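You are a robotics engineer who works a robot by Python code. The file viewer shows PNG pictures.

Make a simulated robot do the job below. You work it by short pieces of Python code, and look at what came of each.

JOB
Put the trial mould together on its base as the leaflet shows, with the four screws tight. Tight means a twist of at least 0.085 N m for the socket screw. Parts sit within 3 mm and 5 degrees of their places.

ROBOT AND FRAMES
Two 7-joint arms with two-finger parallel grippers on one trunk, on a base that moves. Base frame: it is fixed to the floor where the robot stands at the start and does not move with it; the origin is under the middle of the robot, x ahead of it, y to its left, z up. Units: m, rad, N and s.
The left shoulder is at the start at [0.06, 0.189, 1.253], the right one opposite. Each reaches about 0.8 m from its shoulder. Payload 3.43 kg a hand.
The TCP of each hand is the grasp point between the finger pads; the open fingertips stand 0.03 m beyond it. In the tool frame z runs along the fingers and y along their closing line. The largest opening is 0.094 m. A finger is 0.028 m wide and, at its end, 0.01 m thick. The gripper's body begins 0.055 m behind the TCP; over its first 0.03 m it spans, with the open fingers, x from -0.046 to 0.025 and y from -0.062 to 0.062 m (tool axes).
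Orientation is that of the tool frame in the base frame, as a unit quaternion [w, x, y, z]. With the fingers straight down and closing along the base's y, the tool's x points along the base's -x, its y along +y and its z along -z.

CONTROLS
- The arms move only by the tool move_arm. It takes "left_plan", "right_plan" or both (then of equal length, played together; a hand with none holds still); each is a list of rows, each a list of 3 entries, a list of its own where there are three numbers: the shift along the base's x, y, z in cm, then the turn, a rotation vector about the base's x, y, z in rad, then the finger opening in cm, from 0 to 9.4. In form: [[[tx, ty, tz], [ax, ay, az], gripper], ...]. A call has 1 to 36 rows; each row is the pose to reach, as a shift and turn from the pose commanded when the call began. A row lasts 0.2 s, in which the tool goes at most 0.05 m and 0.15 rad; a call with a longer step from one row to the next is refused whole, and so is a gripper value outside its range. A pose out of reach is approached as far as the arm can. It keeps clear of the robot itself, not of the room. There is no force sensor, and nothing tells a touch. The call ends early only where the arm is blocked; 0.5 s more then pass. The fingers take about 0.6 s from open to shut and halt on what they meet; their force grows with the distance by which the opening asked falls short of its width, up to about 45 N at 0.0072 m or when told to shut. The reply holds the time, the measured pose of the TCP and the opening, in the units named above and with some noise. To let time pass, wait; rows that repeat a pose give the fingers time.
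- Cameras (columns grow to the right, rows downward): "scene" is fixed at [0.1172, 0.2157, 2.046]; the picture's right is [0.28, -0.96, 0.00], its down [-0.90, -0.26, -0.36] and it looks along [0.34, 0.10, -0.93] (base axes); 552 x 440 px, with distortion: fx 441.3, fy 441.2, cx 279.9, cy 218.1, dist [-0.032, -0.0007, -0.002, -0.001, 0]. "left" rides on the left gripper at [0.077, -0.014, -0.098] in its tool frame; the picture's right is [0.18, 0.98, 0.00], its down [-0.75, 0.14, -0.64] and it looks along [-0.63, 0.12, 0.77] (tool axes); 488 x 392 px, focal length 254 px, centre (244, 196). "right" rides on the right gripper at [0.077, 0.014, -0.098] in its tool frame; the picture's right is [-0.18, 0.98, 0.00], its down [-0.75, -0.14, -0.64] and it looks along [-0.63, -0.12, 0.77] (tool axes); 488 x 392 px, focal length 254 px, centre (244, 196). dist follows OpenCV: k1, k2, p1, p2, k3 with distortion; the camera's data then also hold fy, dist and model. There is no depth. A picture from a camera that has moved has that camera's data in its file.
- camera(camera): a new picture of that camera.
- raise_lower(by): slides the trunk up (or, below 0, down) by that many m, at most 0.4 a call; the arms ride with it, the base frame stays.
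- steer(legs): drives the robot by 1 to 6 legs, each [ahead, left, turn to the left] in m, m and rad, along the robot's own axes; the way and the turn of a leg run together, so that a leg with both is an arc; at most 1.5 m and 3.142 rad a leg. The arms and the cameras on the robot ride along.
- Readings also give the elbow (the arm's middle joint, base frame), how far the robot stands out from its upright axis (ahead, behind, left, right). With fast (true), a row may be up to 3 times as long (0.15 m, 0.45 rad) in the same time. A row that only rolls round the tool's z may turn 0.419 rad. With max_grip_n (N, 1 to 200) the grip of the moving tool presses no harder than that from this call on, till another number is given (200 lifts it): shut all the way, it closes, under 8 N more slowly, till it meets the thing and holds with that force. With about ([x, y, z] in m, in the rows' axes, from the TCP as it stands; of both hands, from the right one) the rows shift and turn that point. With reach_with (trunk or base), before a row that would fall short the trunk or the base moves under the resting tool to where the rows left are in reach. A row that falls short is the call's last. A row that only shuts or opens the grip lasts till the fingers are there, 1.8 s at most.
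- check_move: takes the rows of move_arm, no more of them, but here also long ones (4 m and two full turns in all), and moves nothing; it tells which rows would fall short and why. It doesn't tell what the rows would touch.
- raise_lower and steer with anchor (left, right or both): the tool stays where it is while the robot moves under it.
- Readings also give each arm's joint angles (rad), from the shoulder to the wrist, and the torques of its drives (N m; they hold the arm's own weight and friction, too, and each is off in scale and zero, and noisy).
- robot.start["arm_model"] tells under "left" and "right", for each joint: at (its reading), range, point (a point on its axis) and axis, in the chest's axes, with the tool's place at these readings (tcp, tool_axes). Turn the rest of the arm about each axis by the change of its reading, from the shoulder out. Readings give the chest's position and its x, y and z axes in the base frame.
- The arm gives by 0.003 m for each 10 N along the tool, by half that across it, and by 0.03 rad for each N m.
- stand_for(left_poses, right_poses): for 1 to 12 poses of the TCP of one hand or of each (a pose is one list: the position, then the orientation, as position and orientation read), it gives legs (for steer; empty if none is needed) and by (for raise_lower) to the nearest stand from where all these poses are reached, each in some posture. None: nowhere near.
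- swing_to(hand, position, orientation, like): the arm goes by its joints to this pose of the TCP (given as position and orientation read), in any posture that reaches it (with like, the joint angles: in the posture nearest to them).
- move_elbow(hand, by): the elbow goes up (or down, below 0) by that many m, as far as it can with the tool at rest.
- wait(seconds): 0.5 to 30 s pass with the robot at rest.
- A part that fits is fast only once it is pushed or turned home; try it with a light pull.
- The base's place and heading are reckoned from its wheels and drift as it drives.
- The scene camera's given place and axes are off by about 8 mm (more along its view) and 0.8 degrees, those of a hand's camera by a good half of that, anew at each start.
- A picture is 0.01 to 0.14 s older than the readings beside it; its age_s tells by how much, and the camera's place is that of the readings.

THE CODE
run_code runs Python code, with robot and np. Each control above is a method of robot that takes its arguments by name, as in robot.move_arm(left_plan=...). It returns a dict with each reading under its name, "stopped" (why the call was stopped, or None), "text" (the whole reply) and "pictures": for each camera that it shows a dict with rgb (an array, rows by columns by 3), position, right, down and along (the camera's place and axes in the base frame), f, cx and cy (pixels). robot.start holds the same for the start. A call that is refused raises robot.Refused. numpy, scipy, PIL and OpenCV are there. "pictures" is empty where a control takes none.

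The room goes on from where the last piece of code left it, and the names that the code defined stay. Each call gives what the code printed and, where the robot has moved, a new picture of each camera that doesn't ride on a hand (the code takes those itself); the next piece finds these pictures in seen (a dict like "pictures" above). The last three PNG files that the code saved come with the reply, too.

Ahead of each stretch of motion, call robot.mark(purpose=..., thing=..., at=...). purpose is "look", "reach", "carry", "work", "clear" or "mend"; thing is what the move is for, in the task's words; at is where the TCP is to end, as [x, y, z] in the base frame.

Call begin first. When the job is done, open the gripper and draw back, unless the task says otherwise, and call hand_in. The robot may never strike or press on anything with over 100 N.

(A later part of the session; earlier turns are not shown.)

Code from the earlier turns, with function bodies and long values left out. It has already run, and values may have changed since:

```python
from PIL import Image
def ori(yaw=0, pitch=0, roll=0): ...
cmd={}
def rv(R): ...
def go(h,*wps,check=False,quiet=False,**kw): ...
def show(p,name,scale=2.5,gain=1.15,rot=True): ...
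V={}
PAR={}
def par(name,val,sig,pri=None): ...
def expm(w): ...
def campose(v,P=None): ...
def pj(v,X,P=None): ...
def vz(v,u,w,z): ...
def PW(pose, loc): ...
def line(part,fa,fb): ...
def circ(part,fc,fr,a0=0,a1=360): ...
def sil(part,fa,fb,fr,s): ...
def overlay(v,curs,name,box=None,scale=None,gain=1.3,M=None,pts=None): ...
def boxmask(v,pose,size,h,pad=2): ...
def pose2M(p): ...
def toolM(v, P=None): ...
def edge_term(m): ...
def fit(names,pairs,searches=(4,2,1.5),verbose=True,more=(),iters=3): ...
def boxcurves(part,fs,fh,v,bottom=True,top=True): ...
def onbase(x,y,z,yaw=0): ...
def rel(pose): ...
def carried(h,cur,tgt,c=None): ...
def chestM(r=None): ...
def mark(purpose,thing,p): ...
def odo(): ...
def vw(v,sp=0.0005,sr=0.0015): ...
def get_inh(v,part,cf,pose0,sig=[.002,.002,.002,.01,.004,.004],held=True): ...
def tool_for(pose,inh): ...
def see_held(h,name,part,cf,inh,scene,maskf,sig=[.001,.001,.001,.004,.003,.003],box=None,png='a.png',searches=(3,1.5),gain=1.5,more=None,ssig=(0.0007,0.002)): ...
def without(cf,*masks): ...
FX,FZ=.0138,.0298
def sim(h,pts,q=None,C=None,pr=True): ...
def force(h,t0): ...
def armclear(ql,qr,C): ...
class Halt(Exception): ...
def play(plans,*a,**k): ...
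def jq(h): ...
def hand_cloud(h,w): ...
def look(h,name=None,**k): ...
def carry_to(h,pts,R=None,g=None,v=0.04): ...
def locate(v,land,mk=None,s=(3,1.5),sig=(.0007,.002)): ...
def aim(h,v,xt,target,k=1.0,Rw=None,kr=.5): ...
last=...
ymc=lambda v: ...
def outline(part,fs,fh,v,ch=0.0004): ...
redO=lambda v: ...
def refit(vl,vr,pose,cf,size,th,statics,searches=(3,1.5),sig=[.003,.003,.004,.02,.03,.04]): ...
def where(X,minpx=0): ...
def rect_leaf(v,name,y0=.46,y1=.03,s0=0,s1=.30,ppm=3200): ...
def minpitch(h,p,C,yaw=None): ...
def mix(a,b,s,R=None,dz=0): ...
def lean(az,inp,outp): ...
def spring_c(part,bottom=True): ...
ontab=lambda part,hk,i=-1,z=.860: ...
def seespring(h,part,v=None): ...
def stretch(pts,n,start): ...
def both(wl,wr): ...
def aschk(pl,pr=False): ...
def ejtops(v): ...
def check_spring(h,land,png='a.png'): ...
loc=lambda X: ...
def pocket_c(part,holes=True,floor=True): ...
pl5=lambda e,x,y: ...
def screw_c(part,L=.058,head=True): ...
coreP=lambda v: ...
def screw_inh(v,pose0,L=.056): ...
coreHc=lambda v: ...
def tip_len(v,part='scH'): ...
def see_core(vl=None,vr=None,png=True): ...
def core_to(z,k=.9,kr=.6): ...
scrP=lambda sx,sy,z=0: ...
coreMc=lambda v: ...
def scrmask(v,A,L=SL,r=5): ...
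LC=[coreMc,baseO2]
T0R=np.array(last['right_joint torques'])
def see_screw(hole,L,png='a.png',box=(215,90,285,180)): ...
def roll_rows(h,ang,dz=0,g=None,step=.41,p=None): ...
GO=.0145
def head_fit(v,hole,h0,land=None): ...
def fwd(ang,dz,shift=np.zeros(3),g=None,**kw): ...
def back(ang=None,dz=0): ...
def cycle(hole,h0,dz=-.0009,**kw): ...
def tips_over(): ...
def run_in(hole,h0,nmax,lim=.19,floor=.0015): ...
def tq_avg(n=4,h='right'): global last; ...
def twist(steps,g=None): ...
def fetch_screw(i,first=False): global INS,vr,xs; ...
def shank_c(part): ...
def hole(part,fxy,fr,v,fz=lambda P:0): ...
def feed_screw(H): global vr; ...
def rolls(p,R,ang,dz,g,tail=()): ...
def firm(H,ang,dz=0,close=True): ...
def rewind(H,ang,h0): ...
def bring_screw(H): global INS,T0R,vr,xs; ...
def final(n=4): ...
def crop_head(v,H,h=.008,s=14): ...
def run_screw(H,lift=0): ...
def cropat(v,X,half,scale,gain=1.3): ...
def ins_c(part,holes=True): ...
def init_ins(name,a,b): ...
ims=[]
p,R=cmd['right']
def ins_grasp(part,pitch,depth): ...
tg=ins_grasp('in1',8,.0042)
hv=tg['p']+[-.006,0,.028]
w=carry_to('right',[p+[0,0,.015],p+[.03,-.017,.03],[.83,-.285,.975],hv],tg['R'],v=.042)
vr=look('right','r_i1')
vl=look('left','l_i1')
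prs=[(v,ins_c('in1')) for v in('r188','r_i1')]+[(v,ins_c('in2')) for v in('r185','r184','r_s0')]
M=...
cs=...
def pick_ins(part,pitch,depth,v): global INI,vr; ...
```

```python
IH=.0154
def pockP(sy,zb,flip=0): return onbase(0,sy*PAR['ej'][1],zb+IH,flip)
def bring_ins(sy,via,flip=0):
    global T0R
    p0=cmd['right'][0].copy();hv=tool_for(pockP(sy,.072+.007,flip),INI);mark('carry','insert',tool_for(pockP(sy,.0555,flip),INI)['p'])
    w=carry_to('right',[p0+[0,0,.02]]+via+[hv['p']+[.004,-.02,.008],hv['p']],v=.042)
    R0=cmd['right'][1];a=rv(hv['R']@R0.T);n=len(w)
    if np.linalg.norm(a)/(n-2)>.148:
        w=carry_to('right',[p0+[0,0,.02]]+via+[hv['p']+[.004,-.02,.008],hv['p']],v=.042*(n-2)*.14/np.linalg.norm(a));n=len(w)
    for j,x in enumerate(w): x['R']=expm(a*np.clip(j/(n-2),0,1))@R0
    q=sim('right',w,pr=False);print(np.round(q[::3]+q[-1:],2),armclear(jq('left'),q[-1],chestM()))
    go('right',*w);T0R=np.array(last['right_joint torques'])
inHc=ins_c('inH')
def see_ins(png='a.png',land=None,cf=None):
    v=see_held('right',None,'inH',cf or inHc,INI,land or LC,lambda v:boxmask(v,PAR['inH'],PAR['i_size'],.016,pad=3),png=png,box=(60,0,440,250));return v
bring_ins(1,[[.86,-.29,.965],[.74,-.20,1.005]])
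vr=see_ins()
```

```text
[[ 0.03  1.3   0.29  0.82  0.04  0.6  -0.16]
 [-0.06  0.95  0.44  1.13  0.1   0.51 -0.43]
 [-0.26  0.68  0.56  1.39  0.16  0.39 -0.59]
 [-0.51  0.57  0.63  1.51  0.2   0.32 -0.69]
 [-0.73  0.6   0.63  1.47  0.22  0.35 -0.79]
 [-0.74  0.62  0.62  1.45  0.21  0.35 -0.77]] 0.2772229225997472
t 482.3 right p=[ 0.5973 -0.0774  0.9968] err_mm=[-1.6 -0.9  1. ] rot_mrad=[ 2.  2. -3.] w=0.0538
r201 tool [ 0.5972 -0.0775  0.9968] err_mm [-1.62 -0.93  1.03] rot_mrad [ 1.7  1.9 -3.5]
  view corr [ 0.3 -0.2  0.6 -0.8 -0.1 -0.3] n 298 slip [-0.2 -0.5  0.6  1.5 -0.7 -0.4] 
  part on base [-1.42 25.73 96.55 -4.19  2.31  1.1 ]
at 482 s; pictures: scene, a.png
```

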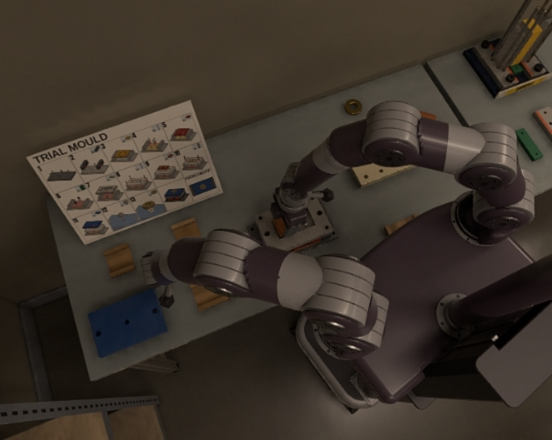

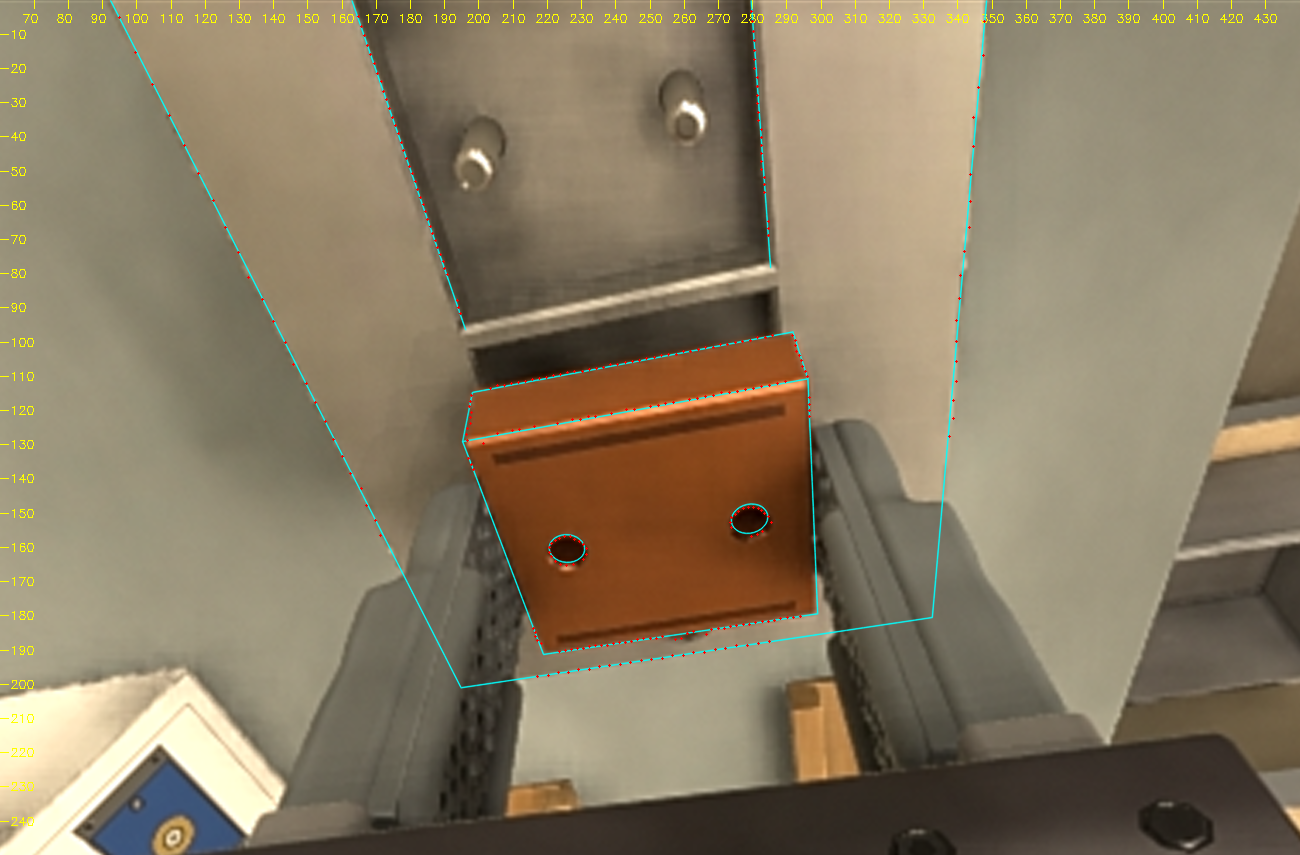

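```python
def ejtop(names): return lambda v:[circ(p,lambda P:np.array([0,0,-.0008]),lambda P:.0028,*(lambda a:(a+100,a+260))(np.degrees(np.arctan2(*(campose(v)[0]-PAR[p][:3])[1::-1])))) for p in names]
ribc=lambda v:[line('coreM',lambda P,s=s:np.array([-.026,s*.0028,-.0013]),lambda P,s=s:np.array([.026,s*.0028,-.0013])) for s in(-1,)]
LI=LC+[ejtop(['pFR','pNR'])]
mk=boxmask(vr,PAR['inH'],PAR['i_size'],.016,pad=3)
M=fit(['inH',vw(vr)],[(vr,inHc)]+[(vr,without(c,mk)) for c in LI],(1.5,),verbose=False);print(rel(PAR['inH']))
def ins_to(sy,zb,k=.9,kr=.7,flip=0):
    a=carried('right',PAR['inH'],pockP(sy,zb,flip));p0,R0=cmd['right'];d=a['p']-p0;d[:2]*=k;return dict(p=p0+d,R=expm(kr*rv(a['R']@R0.T))@R0)
go('right',dict(**ins_to(1,.0735),n=2))
vr=see_ins(land=LI)
vl=look('left');locate(vl,LC);overlay(vl,inHc(vl),'b.png',box=(100,160,220,250),gain=1.3)
```

```text
[-1.49 26.05 96.37 -6.11  4.95 -2.11]
t 483.0 right p=[ 0.5984 -0.0757  0.9893] err_mm=[-1.9 -0.6  1. ] rot_mrad=[ 3.  2. -7.] w=0.0538
r202 tool [ 0.5992 -0.0753  0.9889] err_mm [-1.05 -0.11  0.58] rot_mrad [ 2.2  1.9 -6.8]
  view corr [-0.2  1.   0.2 -2.9  0.  -0.8] n 335 slip [-0.2 -0.4  0.5  2.7  0.4 -1.7] 
  part on base [-0.12 28.88 87.98 -4.96 -1.57  3.78]
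l203 tool [0.5716 0.1558 1.0247] err_mm [ 1.65  0.77 -0.32] rot_mrad [-4.4 -0.6  6.2]
at 483 s; pictures: scene, a.png, b.png
```

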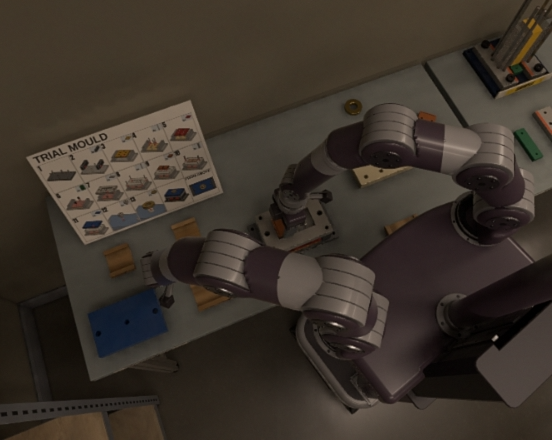

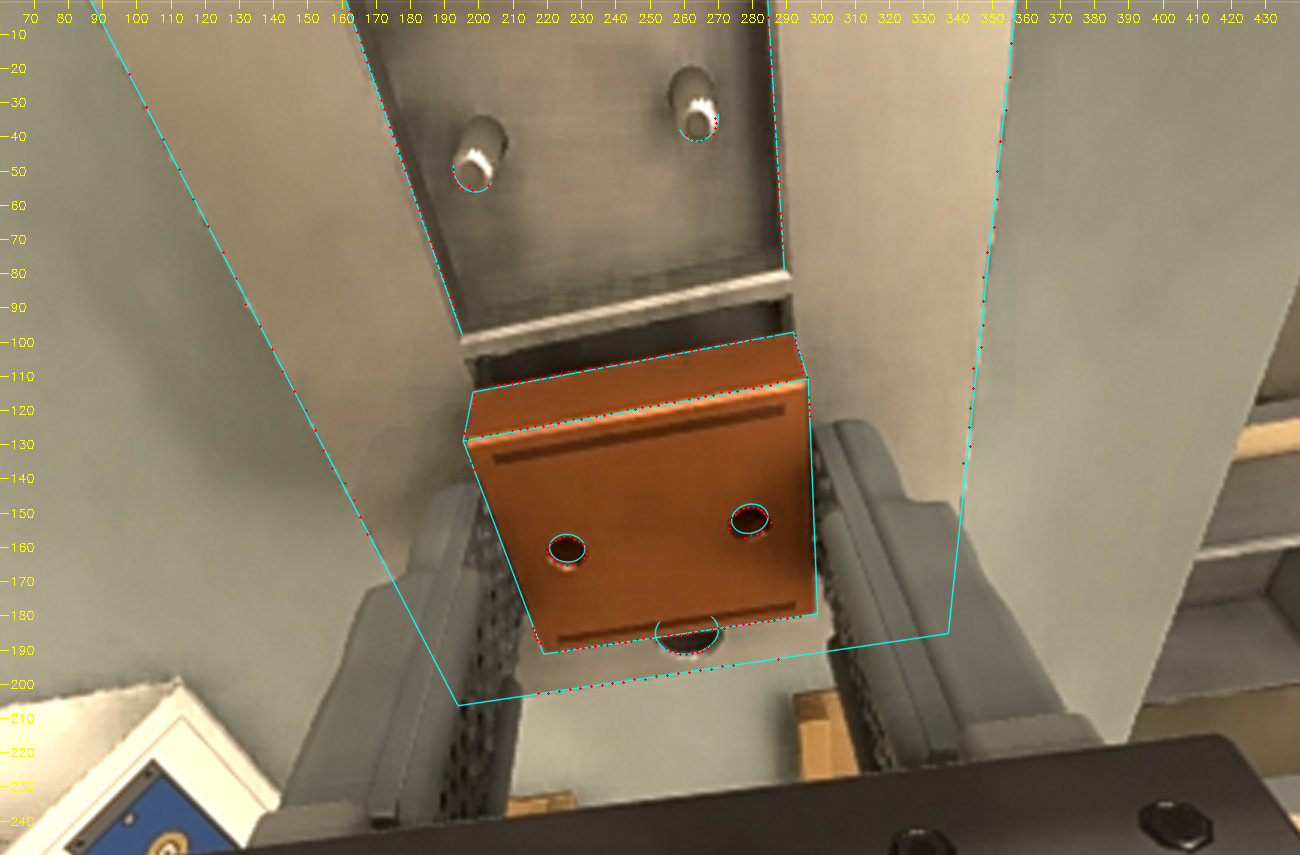

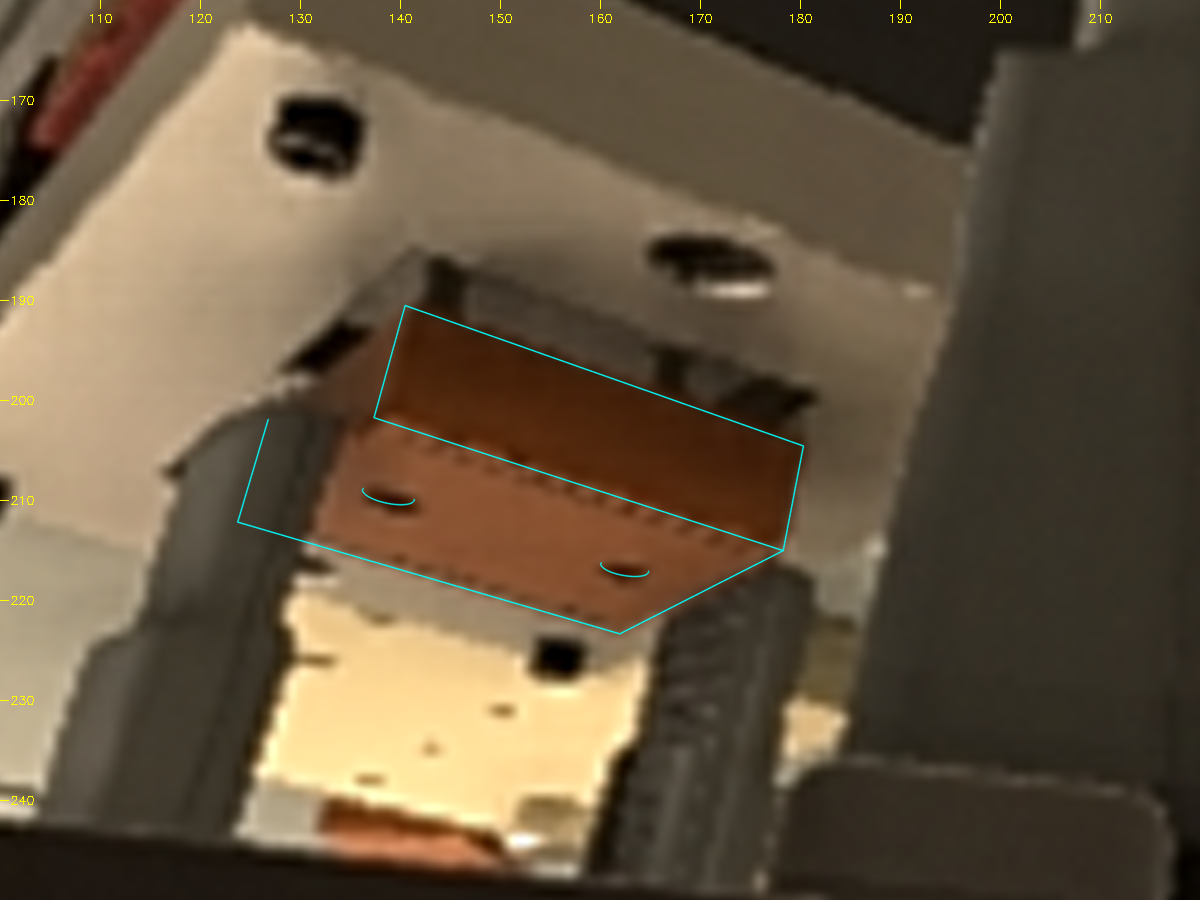

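```python
a=ins_to(1,.0722,k=.95,kr=.7)
go('right',dict(**a,n=1),dict(p=a['p']+[0,0,-.002],n=1),dict(p=a['p']+[0,0,-.0055],n=1))
print('force',force('right',T0R));vr=see_ins(land=LI)
```

```text
t 483.9 right p=[ 0.5986 -0.0769  0.9831] err_mm=[-1.6 -0.3  0.7] rot_mrad=[ 2.  4. -3.] w=0.0538
force [-0.6  0.2  0.3]
r204 tool [ 0.5984 -0.0761  0.9829] err_mm [-1.82  0.49  0.52] rot_mrad [ 1.5  3.7 -3.2]
  view corr [ 0.1  0.9  0.2 -4.9 -0.1 -0.4] n 355 slip [-0.  -0.4  0.4  2.6  0.5 -1.8] 
  part on base [-0.34 27.78 81.69  2.28 -3.16  2.88]
at 484 s; pictures: scene, a.png
```

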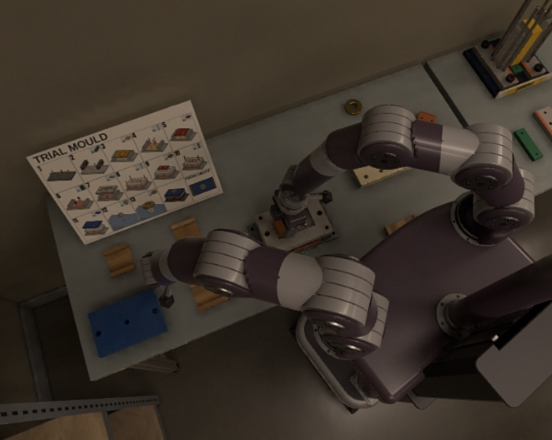

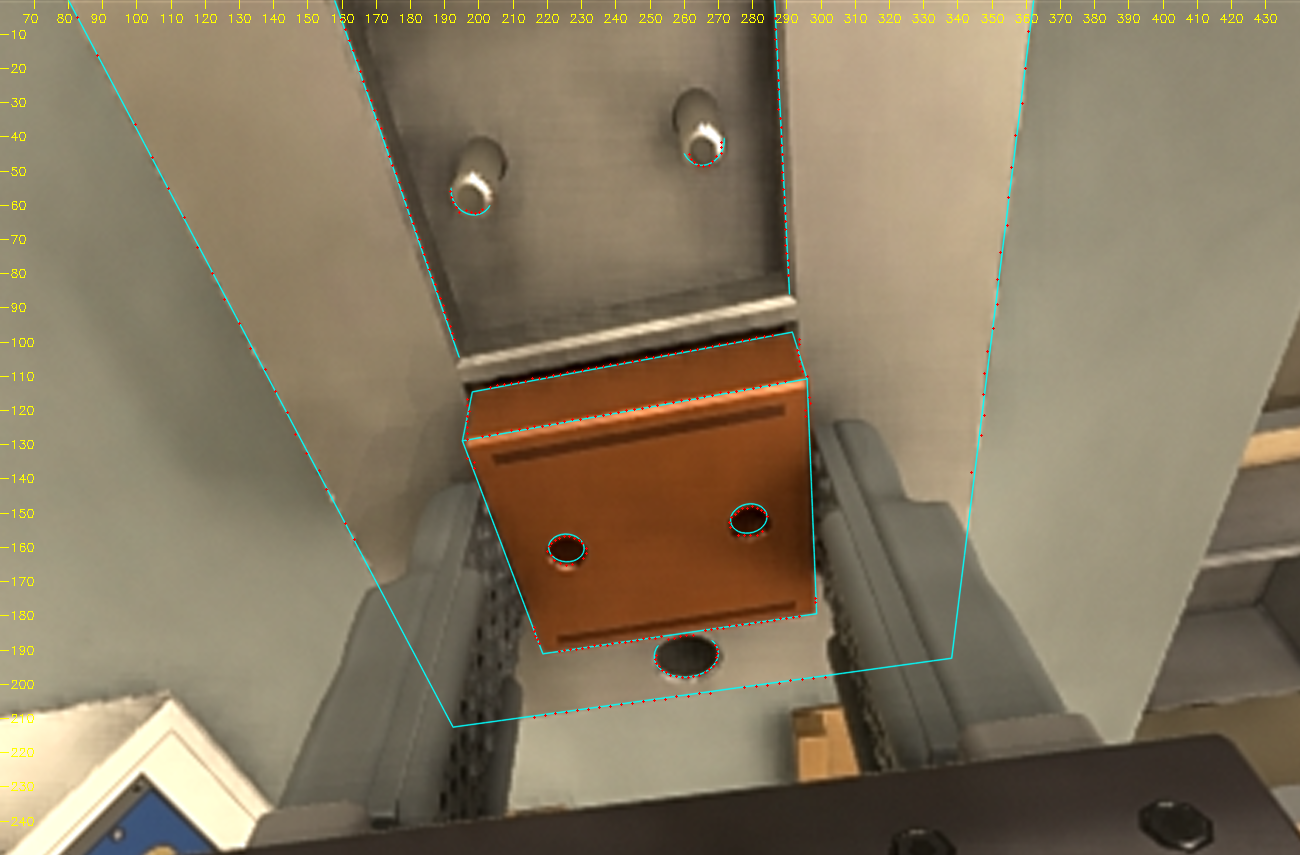

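```python
a=ins_to(1,.0635,k=.7,kr=.3)
go('right',dict(**a,n=1),dict(p=a['p']+[0,0,-.004],n=1),dict(p=a['p']+[0,0,-.0105],n=2))
print('force',force('right',T0R));vr=see_ins(land=LI)
```

```text
t 485.1 right p=[ 0.5985 -0.0765  0.9744] err_mm=[-2.   0.4  5.3] rot_mrad=[ 1.  0. -1.] w=0.0538
force [  2.6  -0.6 -10. ]
r205 tool [ 0.5986 -0.0759  0.9734] err_mm [-1.89  1.    4.26] rot_mrad [ 0.8  0.8 -0.5]
  view corr [ 0.3  0.5 -0.2 -3.9  0.1 -1.3] n 348 slip [ 0.1 -0.5  0.5  3.  -0.2 -0.9] 
  part on base [ 0.25 27.65 71.94  4.39 -1.51 -1.39]
at 485 s; pictures: scene, a.png
```

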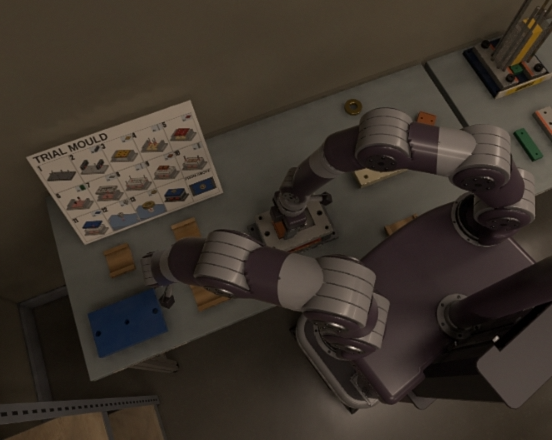

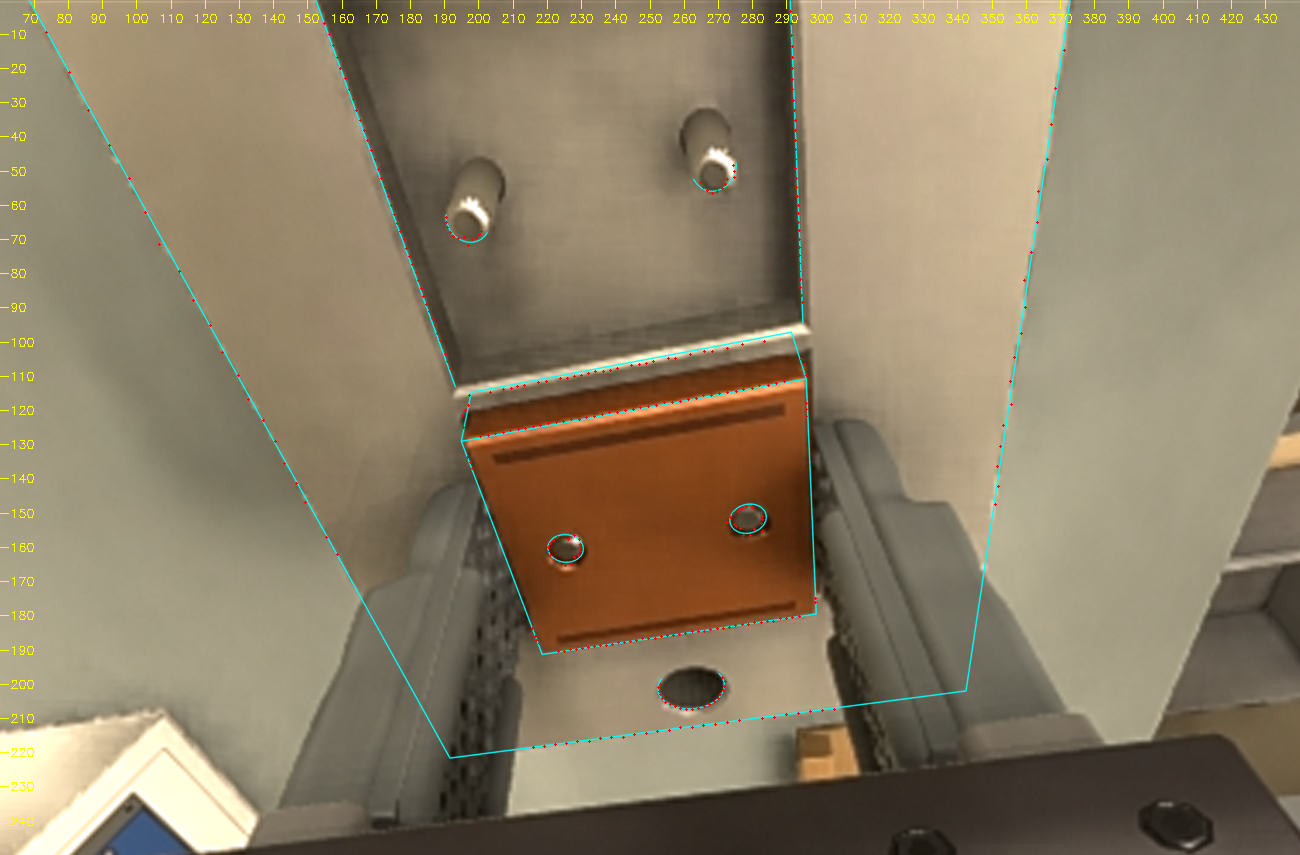

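```python
par('inL',onbase(0,.0275,.0715)[:4],.0005)
p,R=cmd['right'];mark('clear','first insert',p+[0,0,.03]);go('right',dict(p=p+[0,0,.004],n=1),dict(g=.064,n=1),quiet=True)
p=cmd['right'][0]
def turn_path(h,pts,R,g=None,v=.042,lead=1,lag=1):
    R0=cmd[h][1];a=rv(R@R0.T);w=carry_to(h,pts,v=v)
    while np.linalg.norm(a)/max(1,len(w)-lead-lag)>.147: v*=.95;w=carry_to(h,pts,v=v)
    n=len(w)
    for j,x in enumerate(w):
        x['R']=expm(a*np.clip((j+1-lead)/(n-lead-lag),0,1))@R0
        if g is not None and j>=2: x['g']=g
    return w
tg=ins_grasp('in2',0,.0048);hv=tg['p']+[-.004,.004,.028]
w=turn_path('right',[p+[0,0,.018],p+[.01,-.04,.03],[.68,-.42,.99],[.745,-.585,.96],hv],tg['R'],.068)
q=sim('right',w,pr=False);print(len(w),np.round(q[::3]+q[-1:],2))
mark('reach','second insert',tg['p']);go('right',*w)
vr=look('right','r_i2');par('in2',PAR['in2'],[.003,.003,.0007,.03])
M=fit(['in2'],[(vr,ins_c('in2'))],(3,1.5));overlay(vr,ins_c('in2')(vr),'a.png',box=(130,20,370,200),M=M)
```

```text
19 [[-0.73  0.67  0.63  1.41  0.23  0.32 -0.8 ]
 [-0.61  0.51  0.67  1.61  0.22  0.26 -0.51]
 [-0.31  0.37  0.81  1.74  0.38  0.15 -0.58]
 [ 0.07  0.35  0.84  1.78  0.4   0.13 -0.58]
 [ 0.42  0.57  0.64  1.72  0.2   0.19 -0.31]
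 [ 0.64  0.83  0.48  1.45  0.05  0.37  0.02]
 [ 0.7   0.99  0.42  1.28  0.    0.46  0.27]
 [ 0.7   0.99  0.42  1.28  0.    0.46  0.27]]
t 490.7 right p=[ 0.7642 -0.6352  0.9287] err_mm=[-1.1  1.   1.1] rot_mrad=[-1.  2.  0.] w=0.0677
r_i2 tool [ 0.7643 -0.6348  0.9281] err_mm [-1.02  1.42  0.51] rot_mrad [ 0.3  1.5 -0.5]
in2 [  768.64  -639.56   875.08 -2322.53] +- [0.08 0.09 0.22 3.17]
n 245 median|r| px 0.36
at 491 s; pictures: scene, a.png
```

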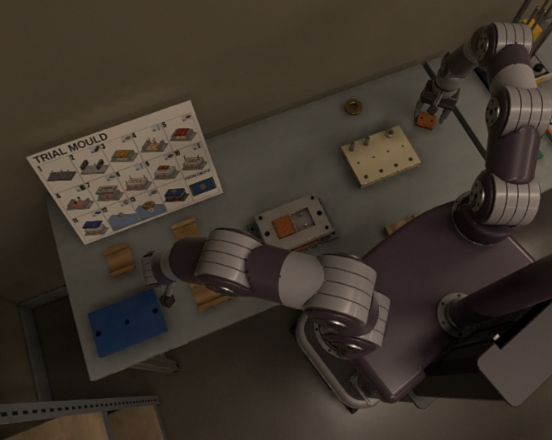

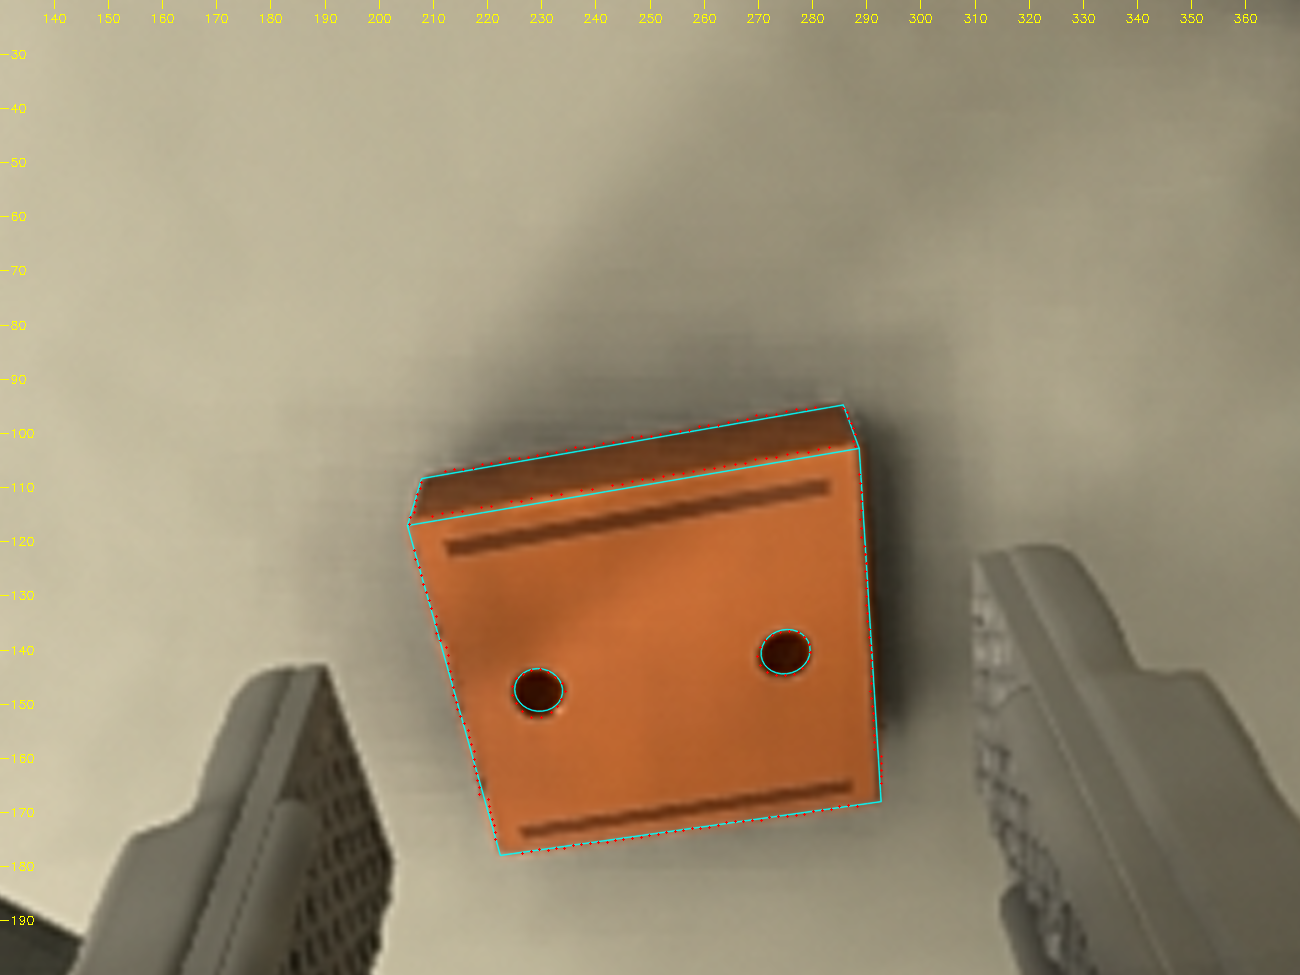

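```python
pick_ins('in2',0,.0048,vr)
if .052<last['right_gripper_width']<.056:
    bring_ins(-1,[[.745,-.595,.965],[.66,-.33,1.005]],flip=-np.pi)
    LI=LC+[lambda v:boxcurves('inL',lambda P:P['i_size'],lambda P:.007,v,bottom=False)]
    vr=see_ins(land=LI)
```

```text
r207 tool [ 0.77   -0.6393  0.9005] err_mm [0.32 1.69 0.97] rot_mrad [ 2.1  4.7 -4.4]
  moved [0.2 0.5 0.6 0.7] res 0.42 grasp error [-1.1  0.3  0.2]
t 492.4 right p=[ 0.7681 -0.6402  0.8998] err_mm=[-0.7  0.5  0.1] rot_mrad=[ 1.  2. -4.] w=0.0536
r208 tool [ 0.7684 -0.6398  0.9007] err_mm [-0.32  0.95  0.97] rot_mrad [ 1.2  3.3 -3.7]
in hand [ 0.15  0.01 25.6 ] [  -8.2   -5.4 1558.8]
  lowest tip corner over the insert bottom 10.564846024988569
[[ 0.7   1.05  0.44  1.2   0.    0.45  0.28]
 [ 0.63  0.77  0.52  1.47  0.    0.39  0.51]
 [ 0.36  0.56  0.62  1.72  0.01  0.24  0.93]
 [ 0.    0.45  0.65  1.86  0.03  0.19  1.43]
 [-0.38  0.47  0.61  1.83  0.03  0.22  1.96]
 [-0.66  0.58  0.54  1.68  0.02  0.34  2.41]
 [-0.7   0.63  0.52  1.62  0.02  0.36  2.51]] 0.28730373120902114
t 497.0 right p=[ 0.5975 -0.1285  0.9978] err_mm=[-0.6  0.2  1.9] rot_mrad=[-4.  0.  1.] w=0.0536
r209 tool [ 0.5972 -0.1283  0.9977] err_mm [-0.92  0.35  1.77] rot_mrad [-3.6  0.3  0.5]
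  view corr [ 0.6 -0.5 -0.5  1.4 -0.6 -0.3] n 438 slip [-0.   0.2  0.4 -3.  -0.6 -6. ] 
  part on base [ -0.27 -27.72  95.99  -5.87   0.75   0.31]
at 497 s; pictures: scene, a.png
```

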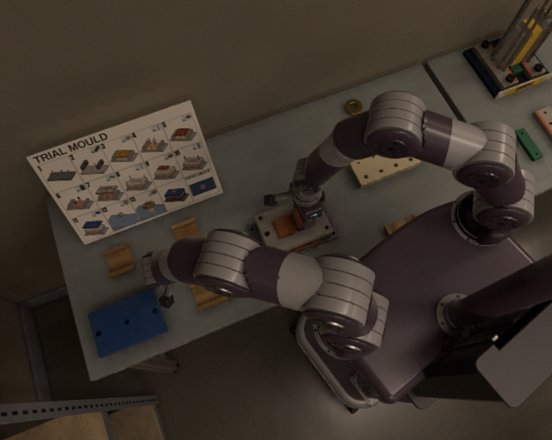

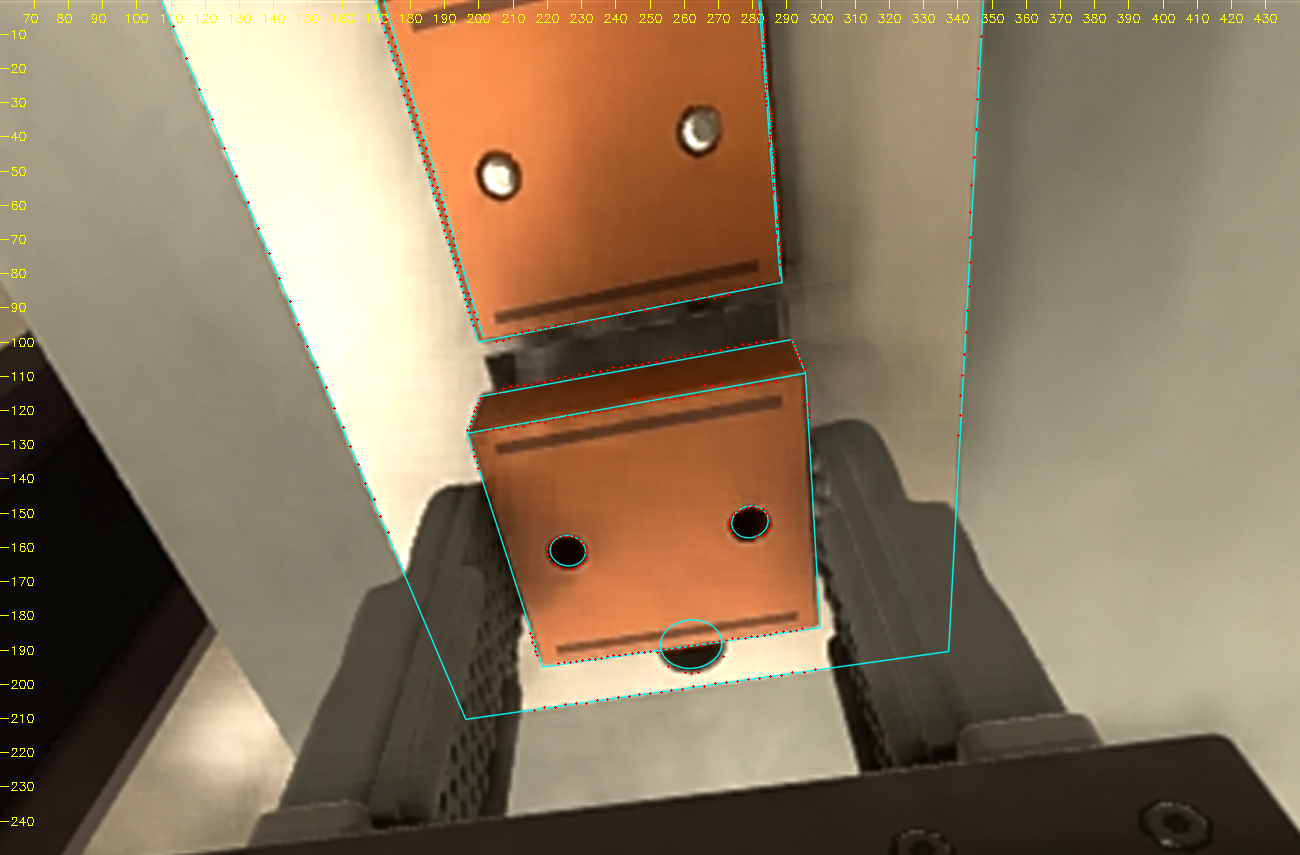

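```python
a=ins_to(-1,.0735,k=.6,kr=.6,flip=-np.pi)
go('right',dict(**a,n=1),dict(p=a['p']+[0,0,-.003],n=1),dict(p=a['p']+[0,0,-.007],n=1))
f=force('right',T0R);print('force',f);vr=see_ins(land=LI)
if f[2]>-4 and rel(PAR['inH'])[2]<84:
    a=ins_to(-1,.0635,k=.6,kr=.3,flip=-np.pi)
    go('right',dict(**a,n=1),dict(p=a['p']+[0,0,-.004],n=1),dict(p=a['p']+[0,0,-.0095],n=2))
    print('force',force('right',T0R));vr=see_ins('b.png',land=LI)
```

```text
t 497.9 right p=[ 0.5986 -0.1288  0.9837] err_mm=[ 0.3 -0.3  1.9] rot_mrad=[-3.  0. -3.] w=0.0536
force [-0.8  1.   0.1]
r210 tool [ 0.5979 -0.1276  0.9831] err_mm [-0.38  0.92  1.26] rot_mrad [-3.7  1.  -3.4]
  view corr [ 0.  -0.6 -0.4  1.7 -0.8 -0.3] n 420 slip [ 0.  -0.   0.4 -1.3 -0.1 -2.2] 
  part on base [ -0.16 -26.83  81.42  -2.37  -1.17   0.11]
t 499.0 right p=[ 0.5979 -0.1287  0.9727] err_mm=[-0.5  0.2  2.9] rot_mrad=[-5. -2.  1.] w=0.0536
force [-0.7 -0.8 -6.7]
r211 tool [ 0.5983 -0.1281  0.9728] err_mm [-0.14  0.81  3.04] rot_mrad [-4.4 -2.   0.9]
  view corr [-0.1  0.1 -0.4  0.1 -0.6  1.1] n 376 slip [ 0.3  0.2  0.1 -2.   0.4 -4.2] 
  part on base [ -0.08 -27.14  70.99   2.01  -2.35  -3.18]
at 499 s; pictures: scene, a.png, b.png
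```

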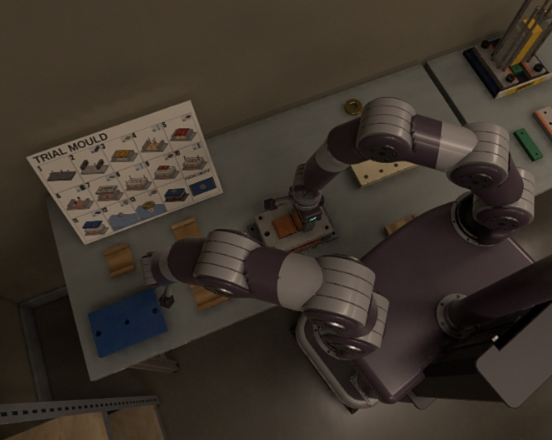

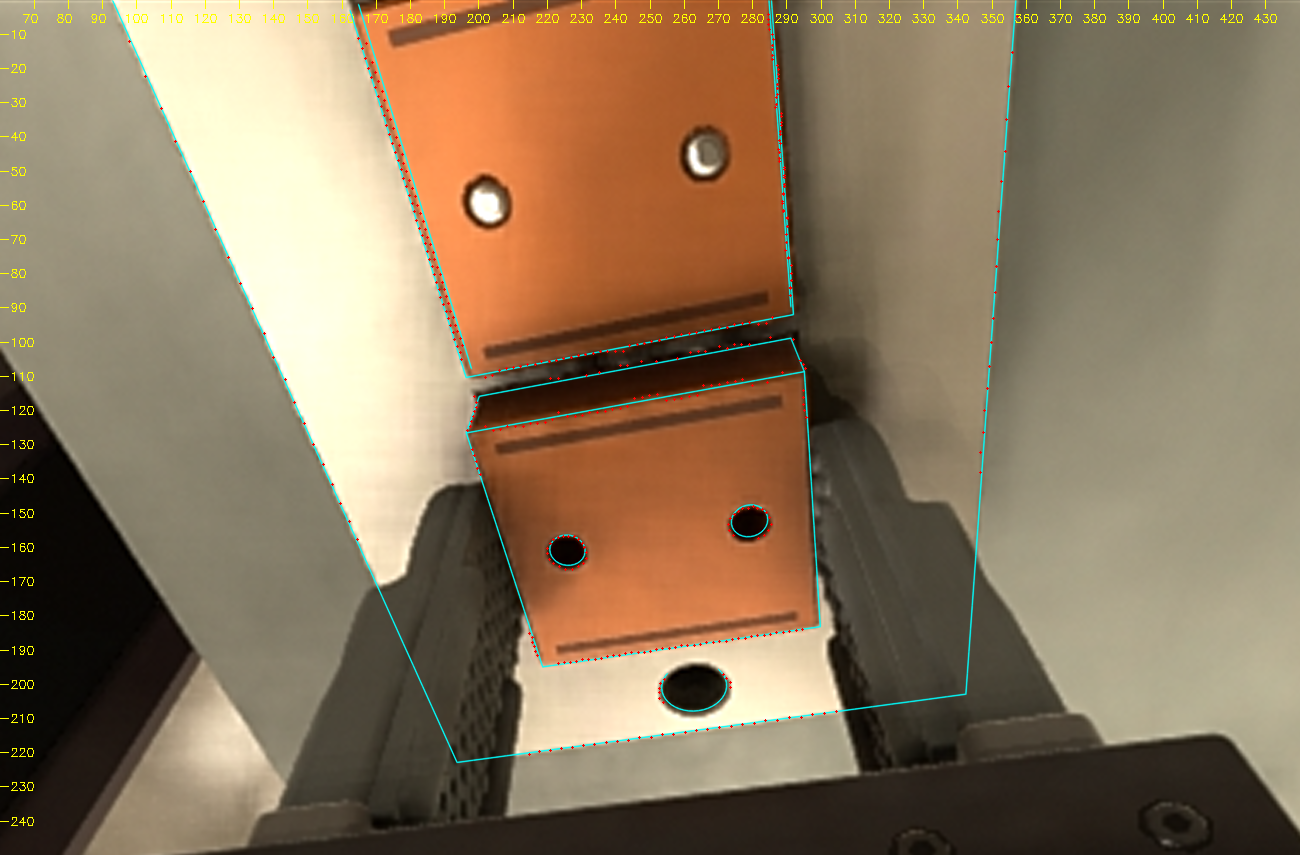

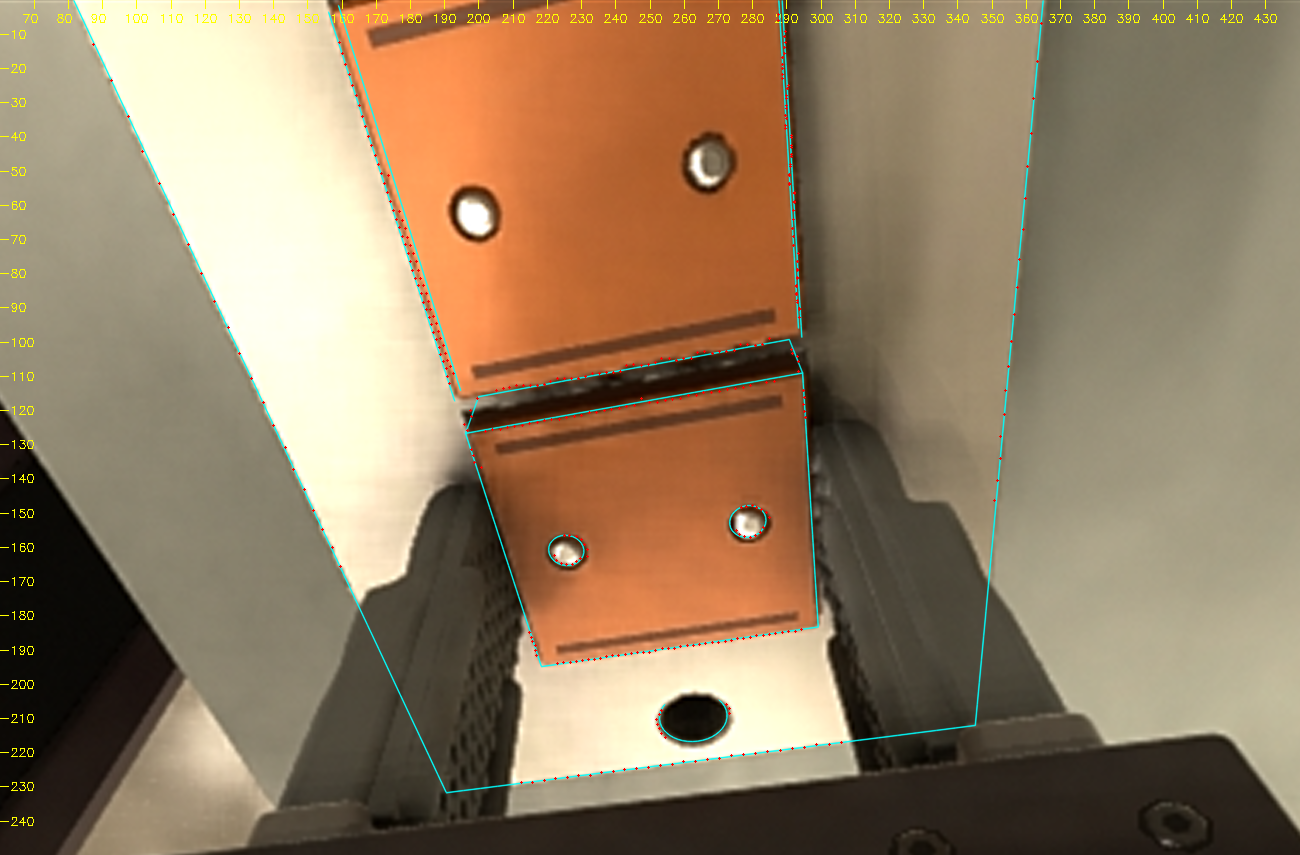

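```python
par('inR',onbase(0,-.0275,.0715)[:4],.0005)
pp_=[PW(PAR['rack'],[.05,y,.03])[0] for y in(.075,.025)];bp=PW(PAR['rack'],[.05,-.062,.012])[0]
for p in pp_+[bp]: print(p,where(p)[:8])
show(V['r155'],'a.png',2.4,1.1,False);show(V['r184'],'b.png',2.4,1.1,False)
```

```text
[ 0.7643 -0.369   0.915 ] [(0.205, 'r_k2', [259, 193]), (0.219, 'r_k1', [260, 174]), (0.243, 'r_e3a', [269, 227]), (0.255, 'r_sp2c', [39, 210]), (0.313, 'r190', [27, 217]), (0.318, 'r129', [92, 216]), (0.318, 'r131', [92, 216]), (0.318, 'r133', [93, 216])]
[ 0.7634 -0.419   0.915 ] [(0.314, 'r_sp2a', [14, 202]), (0.328, 'r131', [40, 197]), (0.329, 'r129', [40, 197]), (0.329, 'r133', [41, 198]), (0.329, 'r_c5', [40, 197]), (1.362, 'S0', [368, 139]), (1.363, 'S4', [368, 138])]
[ 0.7619 -0.506   0.897 ] [(0.211, 'r173', [178, 152]), (0.211, 'r174', [177, 152]), (0.215, 'r157', [113, 123]), (0.216, 'r156', [113, 121]), (0.227, 'r172', [183, 142]), (0.231, 'r155', [124, 113]), (0.237, 'r_s0', [352, 94]), (0.264, 'r_k2', [110, 199])]
at 499 s; pictures: a.png, b.png
```

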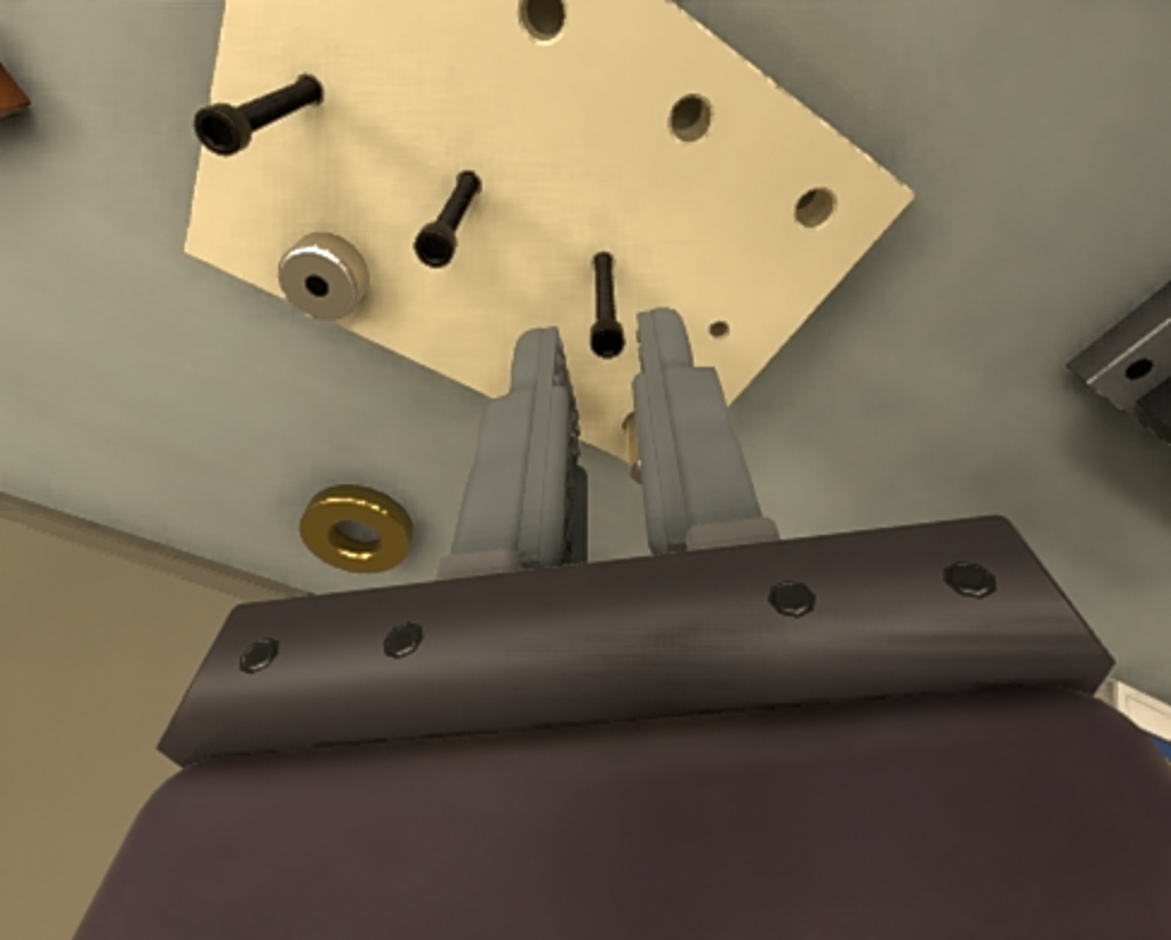

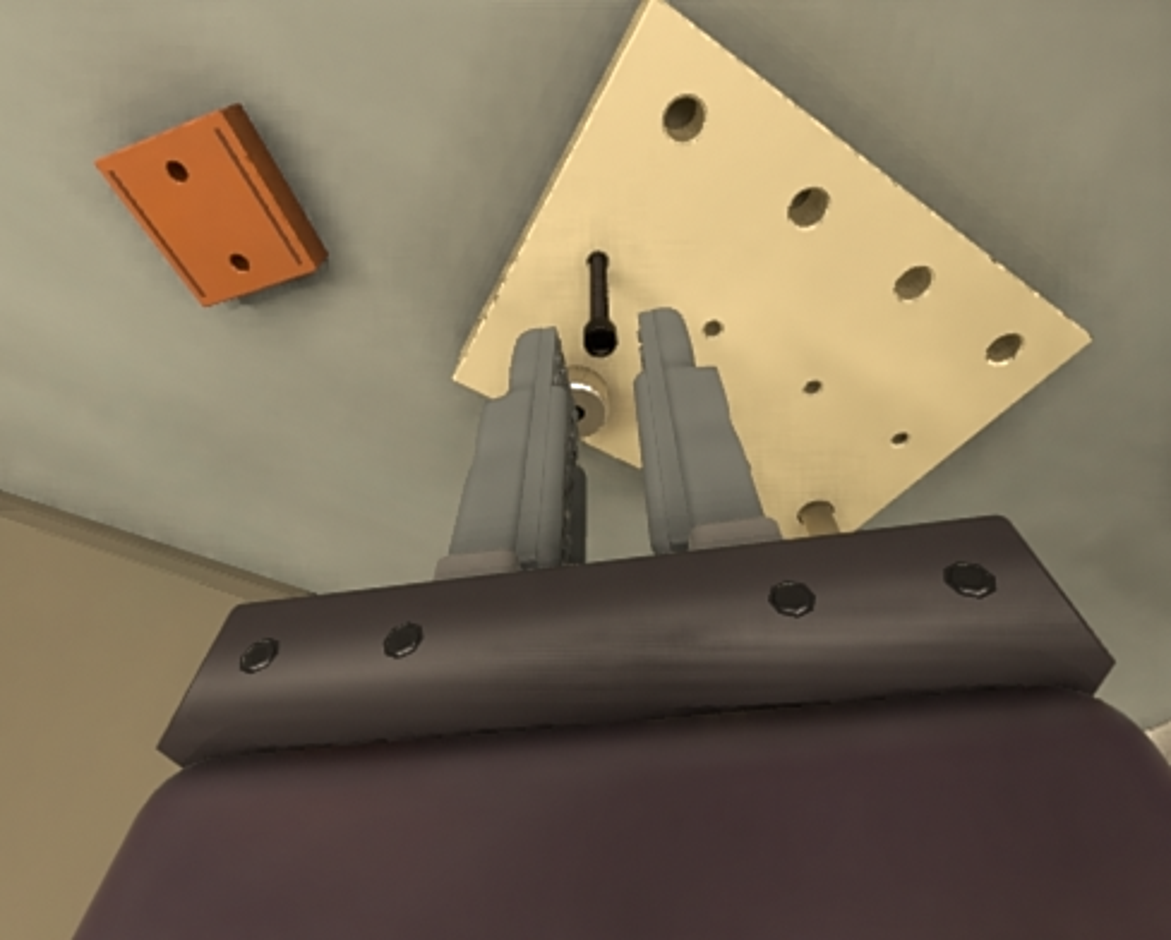

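```python
def cyl_c(part,dk,foot=True,inner=None,ch=.001,lo=None):
    """upright cylinder: P[dk]=[radius, visible height, inner radius]"""
    def cf(v):
        o,_=campose(v);d=o-PAR[part][:3];a=np.degrees(np.arctan2(d[1],d[0])-PAR[part][3]);D=lambda P:P[dk];hh=(lambda P:D(P)[1]) if lo is None else (lambda P:lo)
        C=[sil(part,lambda P:np.array([0,0,-hh(P)+.001]),lambda P:np.array([0,0,-ch*1.2]),lambda P:D(P)[0],s) for s in(-1,1)]
        C.append(circ(part,lambda P:np.array([0,0,-ch*.6]),lambda P:D(P)[0]-ch*.4,a+105,a+255))
        if foot: C.append(circ(part,lambda P:np.array([0,0,-hh(P)+ch*.6]),lambda P:D(P)[0]-ch*.2,a-80,a+80))
        if inner: C.append(circ(part,lambda P:np.array([0,0,-inner]),lambda P:D(P)[2]))
        return C
    return cf
par('pl_d',[.007,.027,0],[.001,1e-6,1e-6]);par('bu_d',[.013,.013,.003],[.002,.003,.001]);par('ri_d',[.029,.011,.0132],[.003,.003,.002])
for i in(0,1): par('pl%d'%i,[*pp_[i][:2],.914,0,0,0],[.002,.002,.004,1e-5,.02,.02])
par('bu',[*vz('r155',316/2.4,286/2.4,.898),0],[.003,.003,.003,1e-5]);par('ri',[*vz('r_s1',873/2.2,128/2.2,.871),0],[.004,.004,.003,1e-5]);print(PAR['bu'],PAR['ri'])
PLc=[cyl_c('pl%d'%i,'pl_d',False) for i in(0,1)];BUc=cyl_c('bu','bu_d',True,.0003);RIc=cyl_c('ri','ri_d',True,.0008)
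prs=[(v,PLc[0]) for v in('r_k2','r_k1','r_c5','r71','r190','r187')]+[(v,PLc[1]) for v in('r_c5','r_s4','r187','r190','r188')]+[(v,BUc) for v in('r173','r155','r_s0','r_k1')]+[(v,RIc) for v in('r_s1','r155','r_s0','r_c5')]
M=fit(['pl0','pl1','bu','ri'],prs,(4,2.5),verbose=False)
M=fit(['pl0','pl1','bu','ri','pl_d','bu_d','ri_d'],prs,(2,1.5),more=[ontab('bu','bu_d',1,.885),ontab('ri','ri_d',1)])
ims=[]
for v,p,c in(('r_k2','pl0',PLc[0]),('r_c5','pl1',PLc[1]),('r187','pl0',PLc[0]),('r173','bu',BUc),('r_s1','ri',RIc),('r155','ri',RIc)):
    u=pj(v,PAR[p][:3]-[0,0,.008])[0];x0=int(max(0,u[0]-44));y0=int(max(0,u[1]-44));ims.append(overlay(v,c(v),None,box=(x0,y0,x0+88,y0+88),scale=5,M=M))
Image.fromarray(np.vstack([np.hstack(ims[:3]),np.hstack(ims[3:])])).save('a.png')
```

```text
[ 0.7637 -0.4993  0.898   0.    ] [ 0.9076 -0.4522  0.871   0.    ]
pl0 [ 763.72 -368.74  918.16    0.     -4.75   11.22] +- [ 0.15  0.1   0.13  0.01  6.62 10.29]
pl1 [ 761.21 -417.33  918.64    0.    -13.03   12.73] +- [ 0.63  0.29  0.48  0.01 11.45 18.04]
bu [ 762.02 -498.79  900.56    0.  ] +- [0.08 0.04 0.13 0.01]
ri [ 907.99 -452.83  871.24    0.  ] +- [0.09 0.05 0.12 0.01]
pl_d [ 6.53 27.    0.  ] +- [0.04 0.   0.  ]
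bu_d [12.66 15.55  3.64] +- [0.04 0.19 0.06]
ri_d [28.17 11.83 12.99] +- [0.05 0.17 0.09]
n 1026 median|r| px 0.202
at 499 s; pictures: a.png
```

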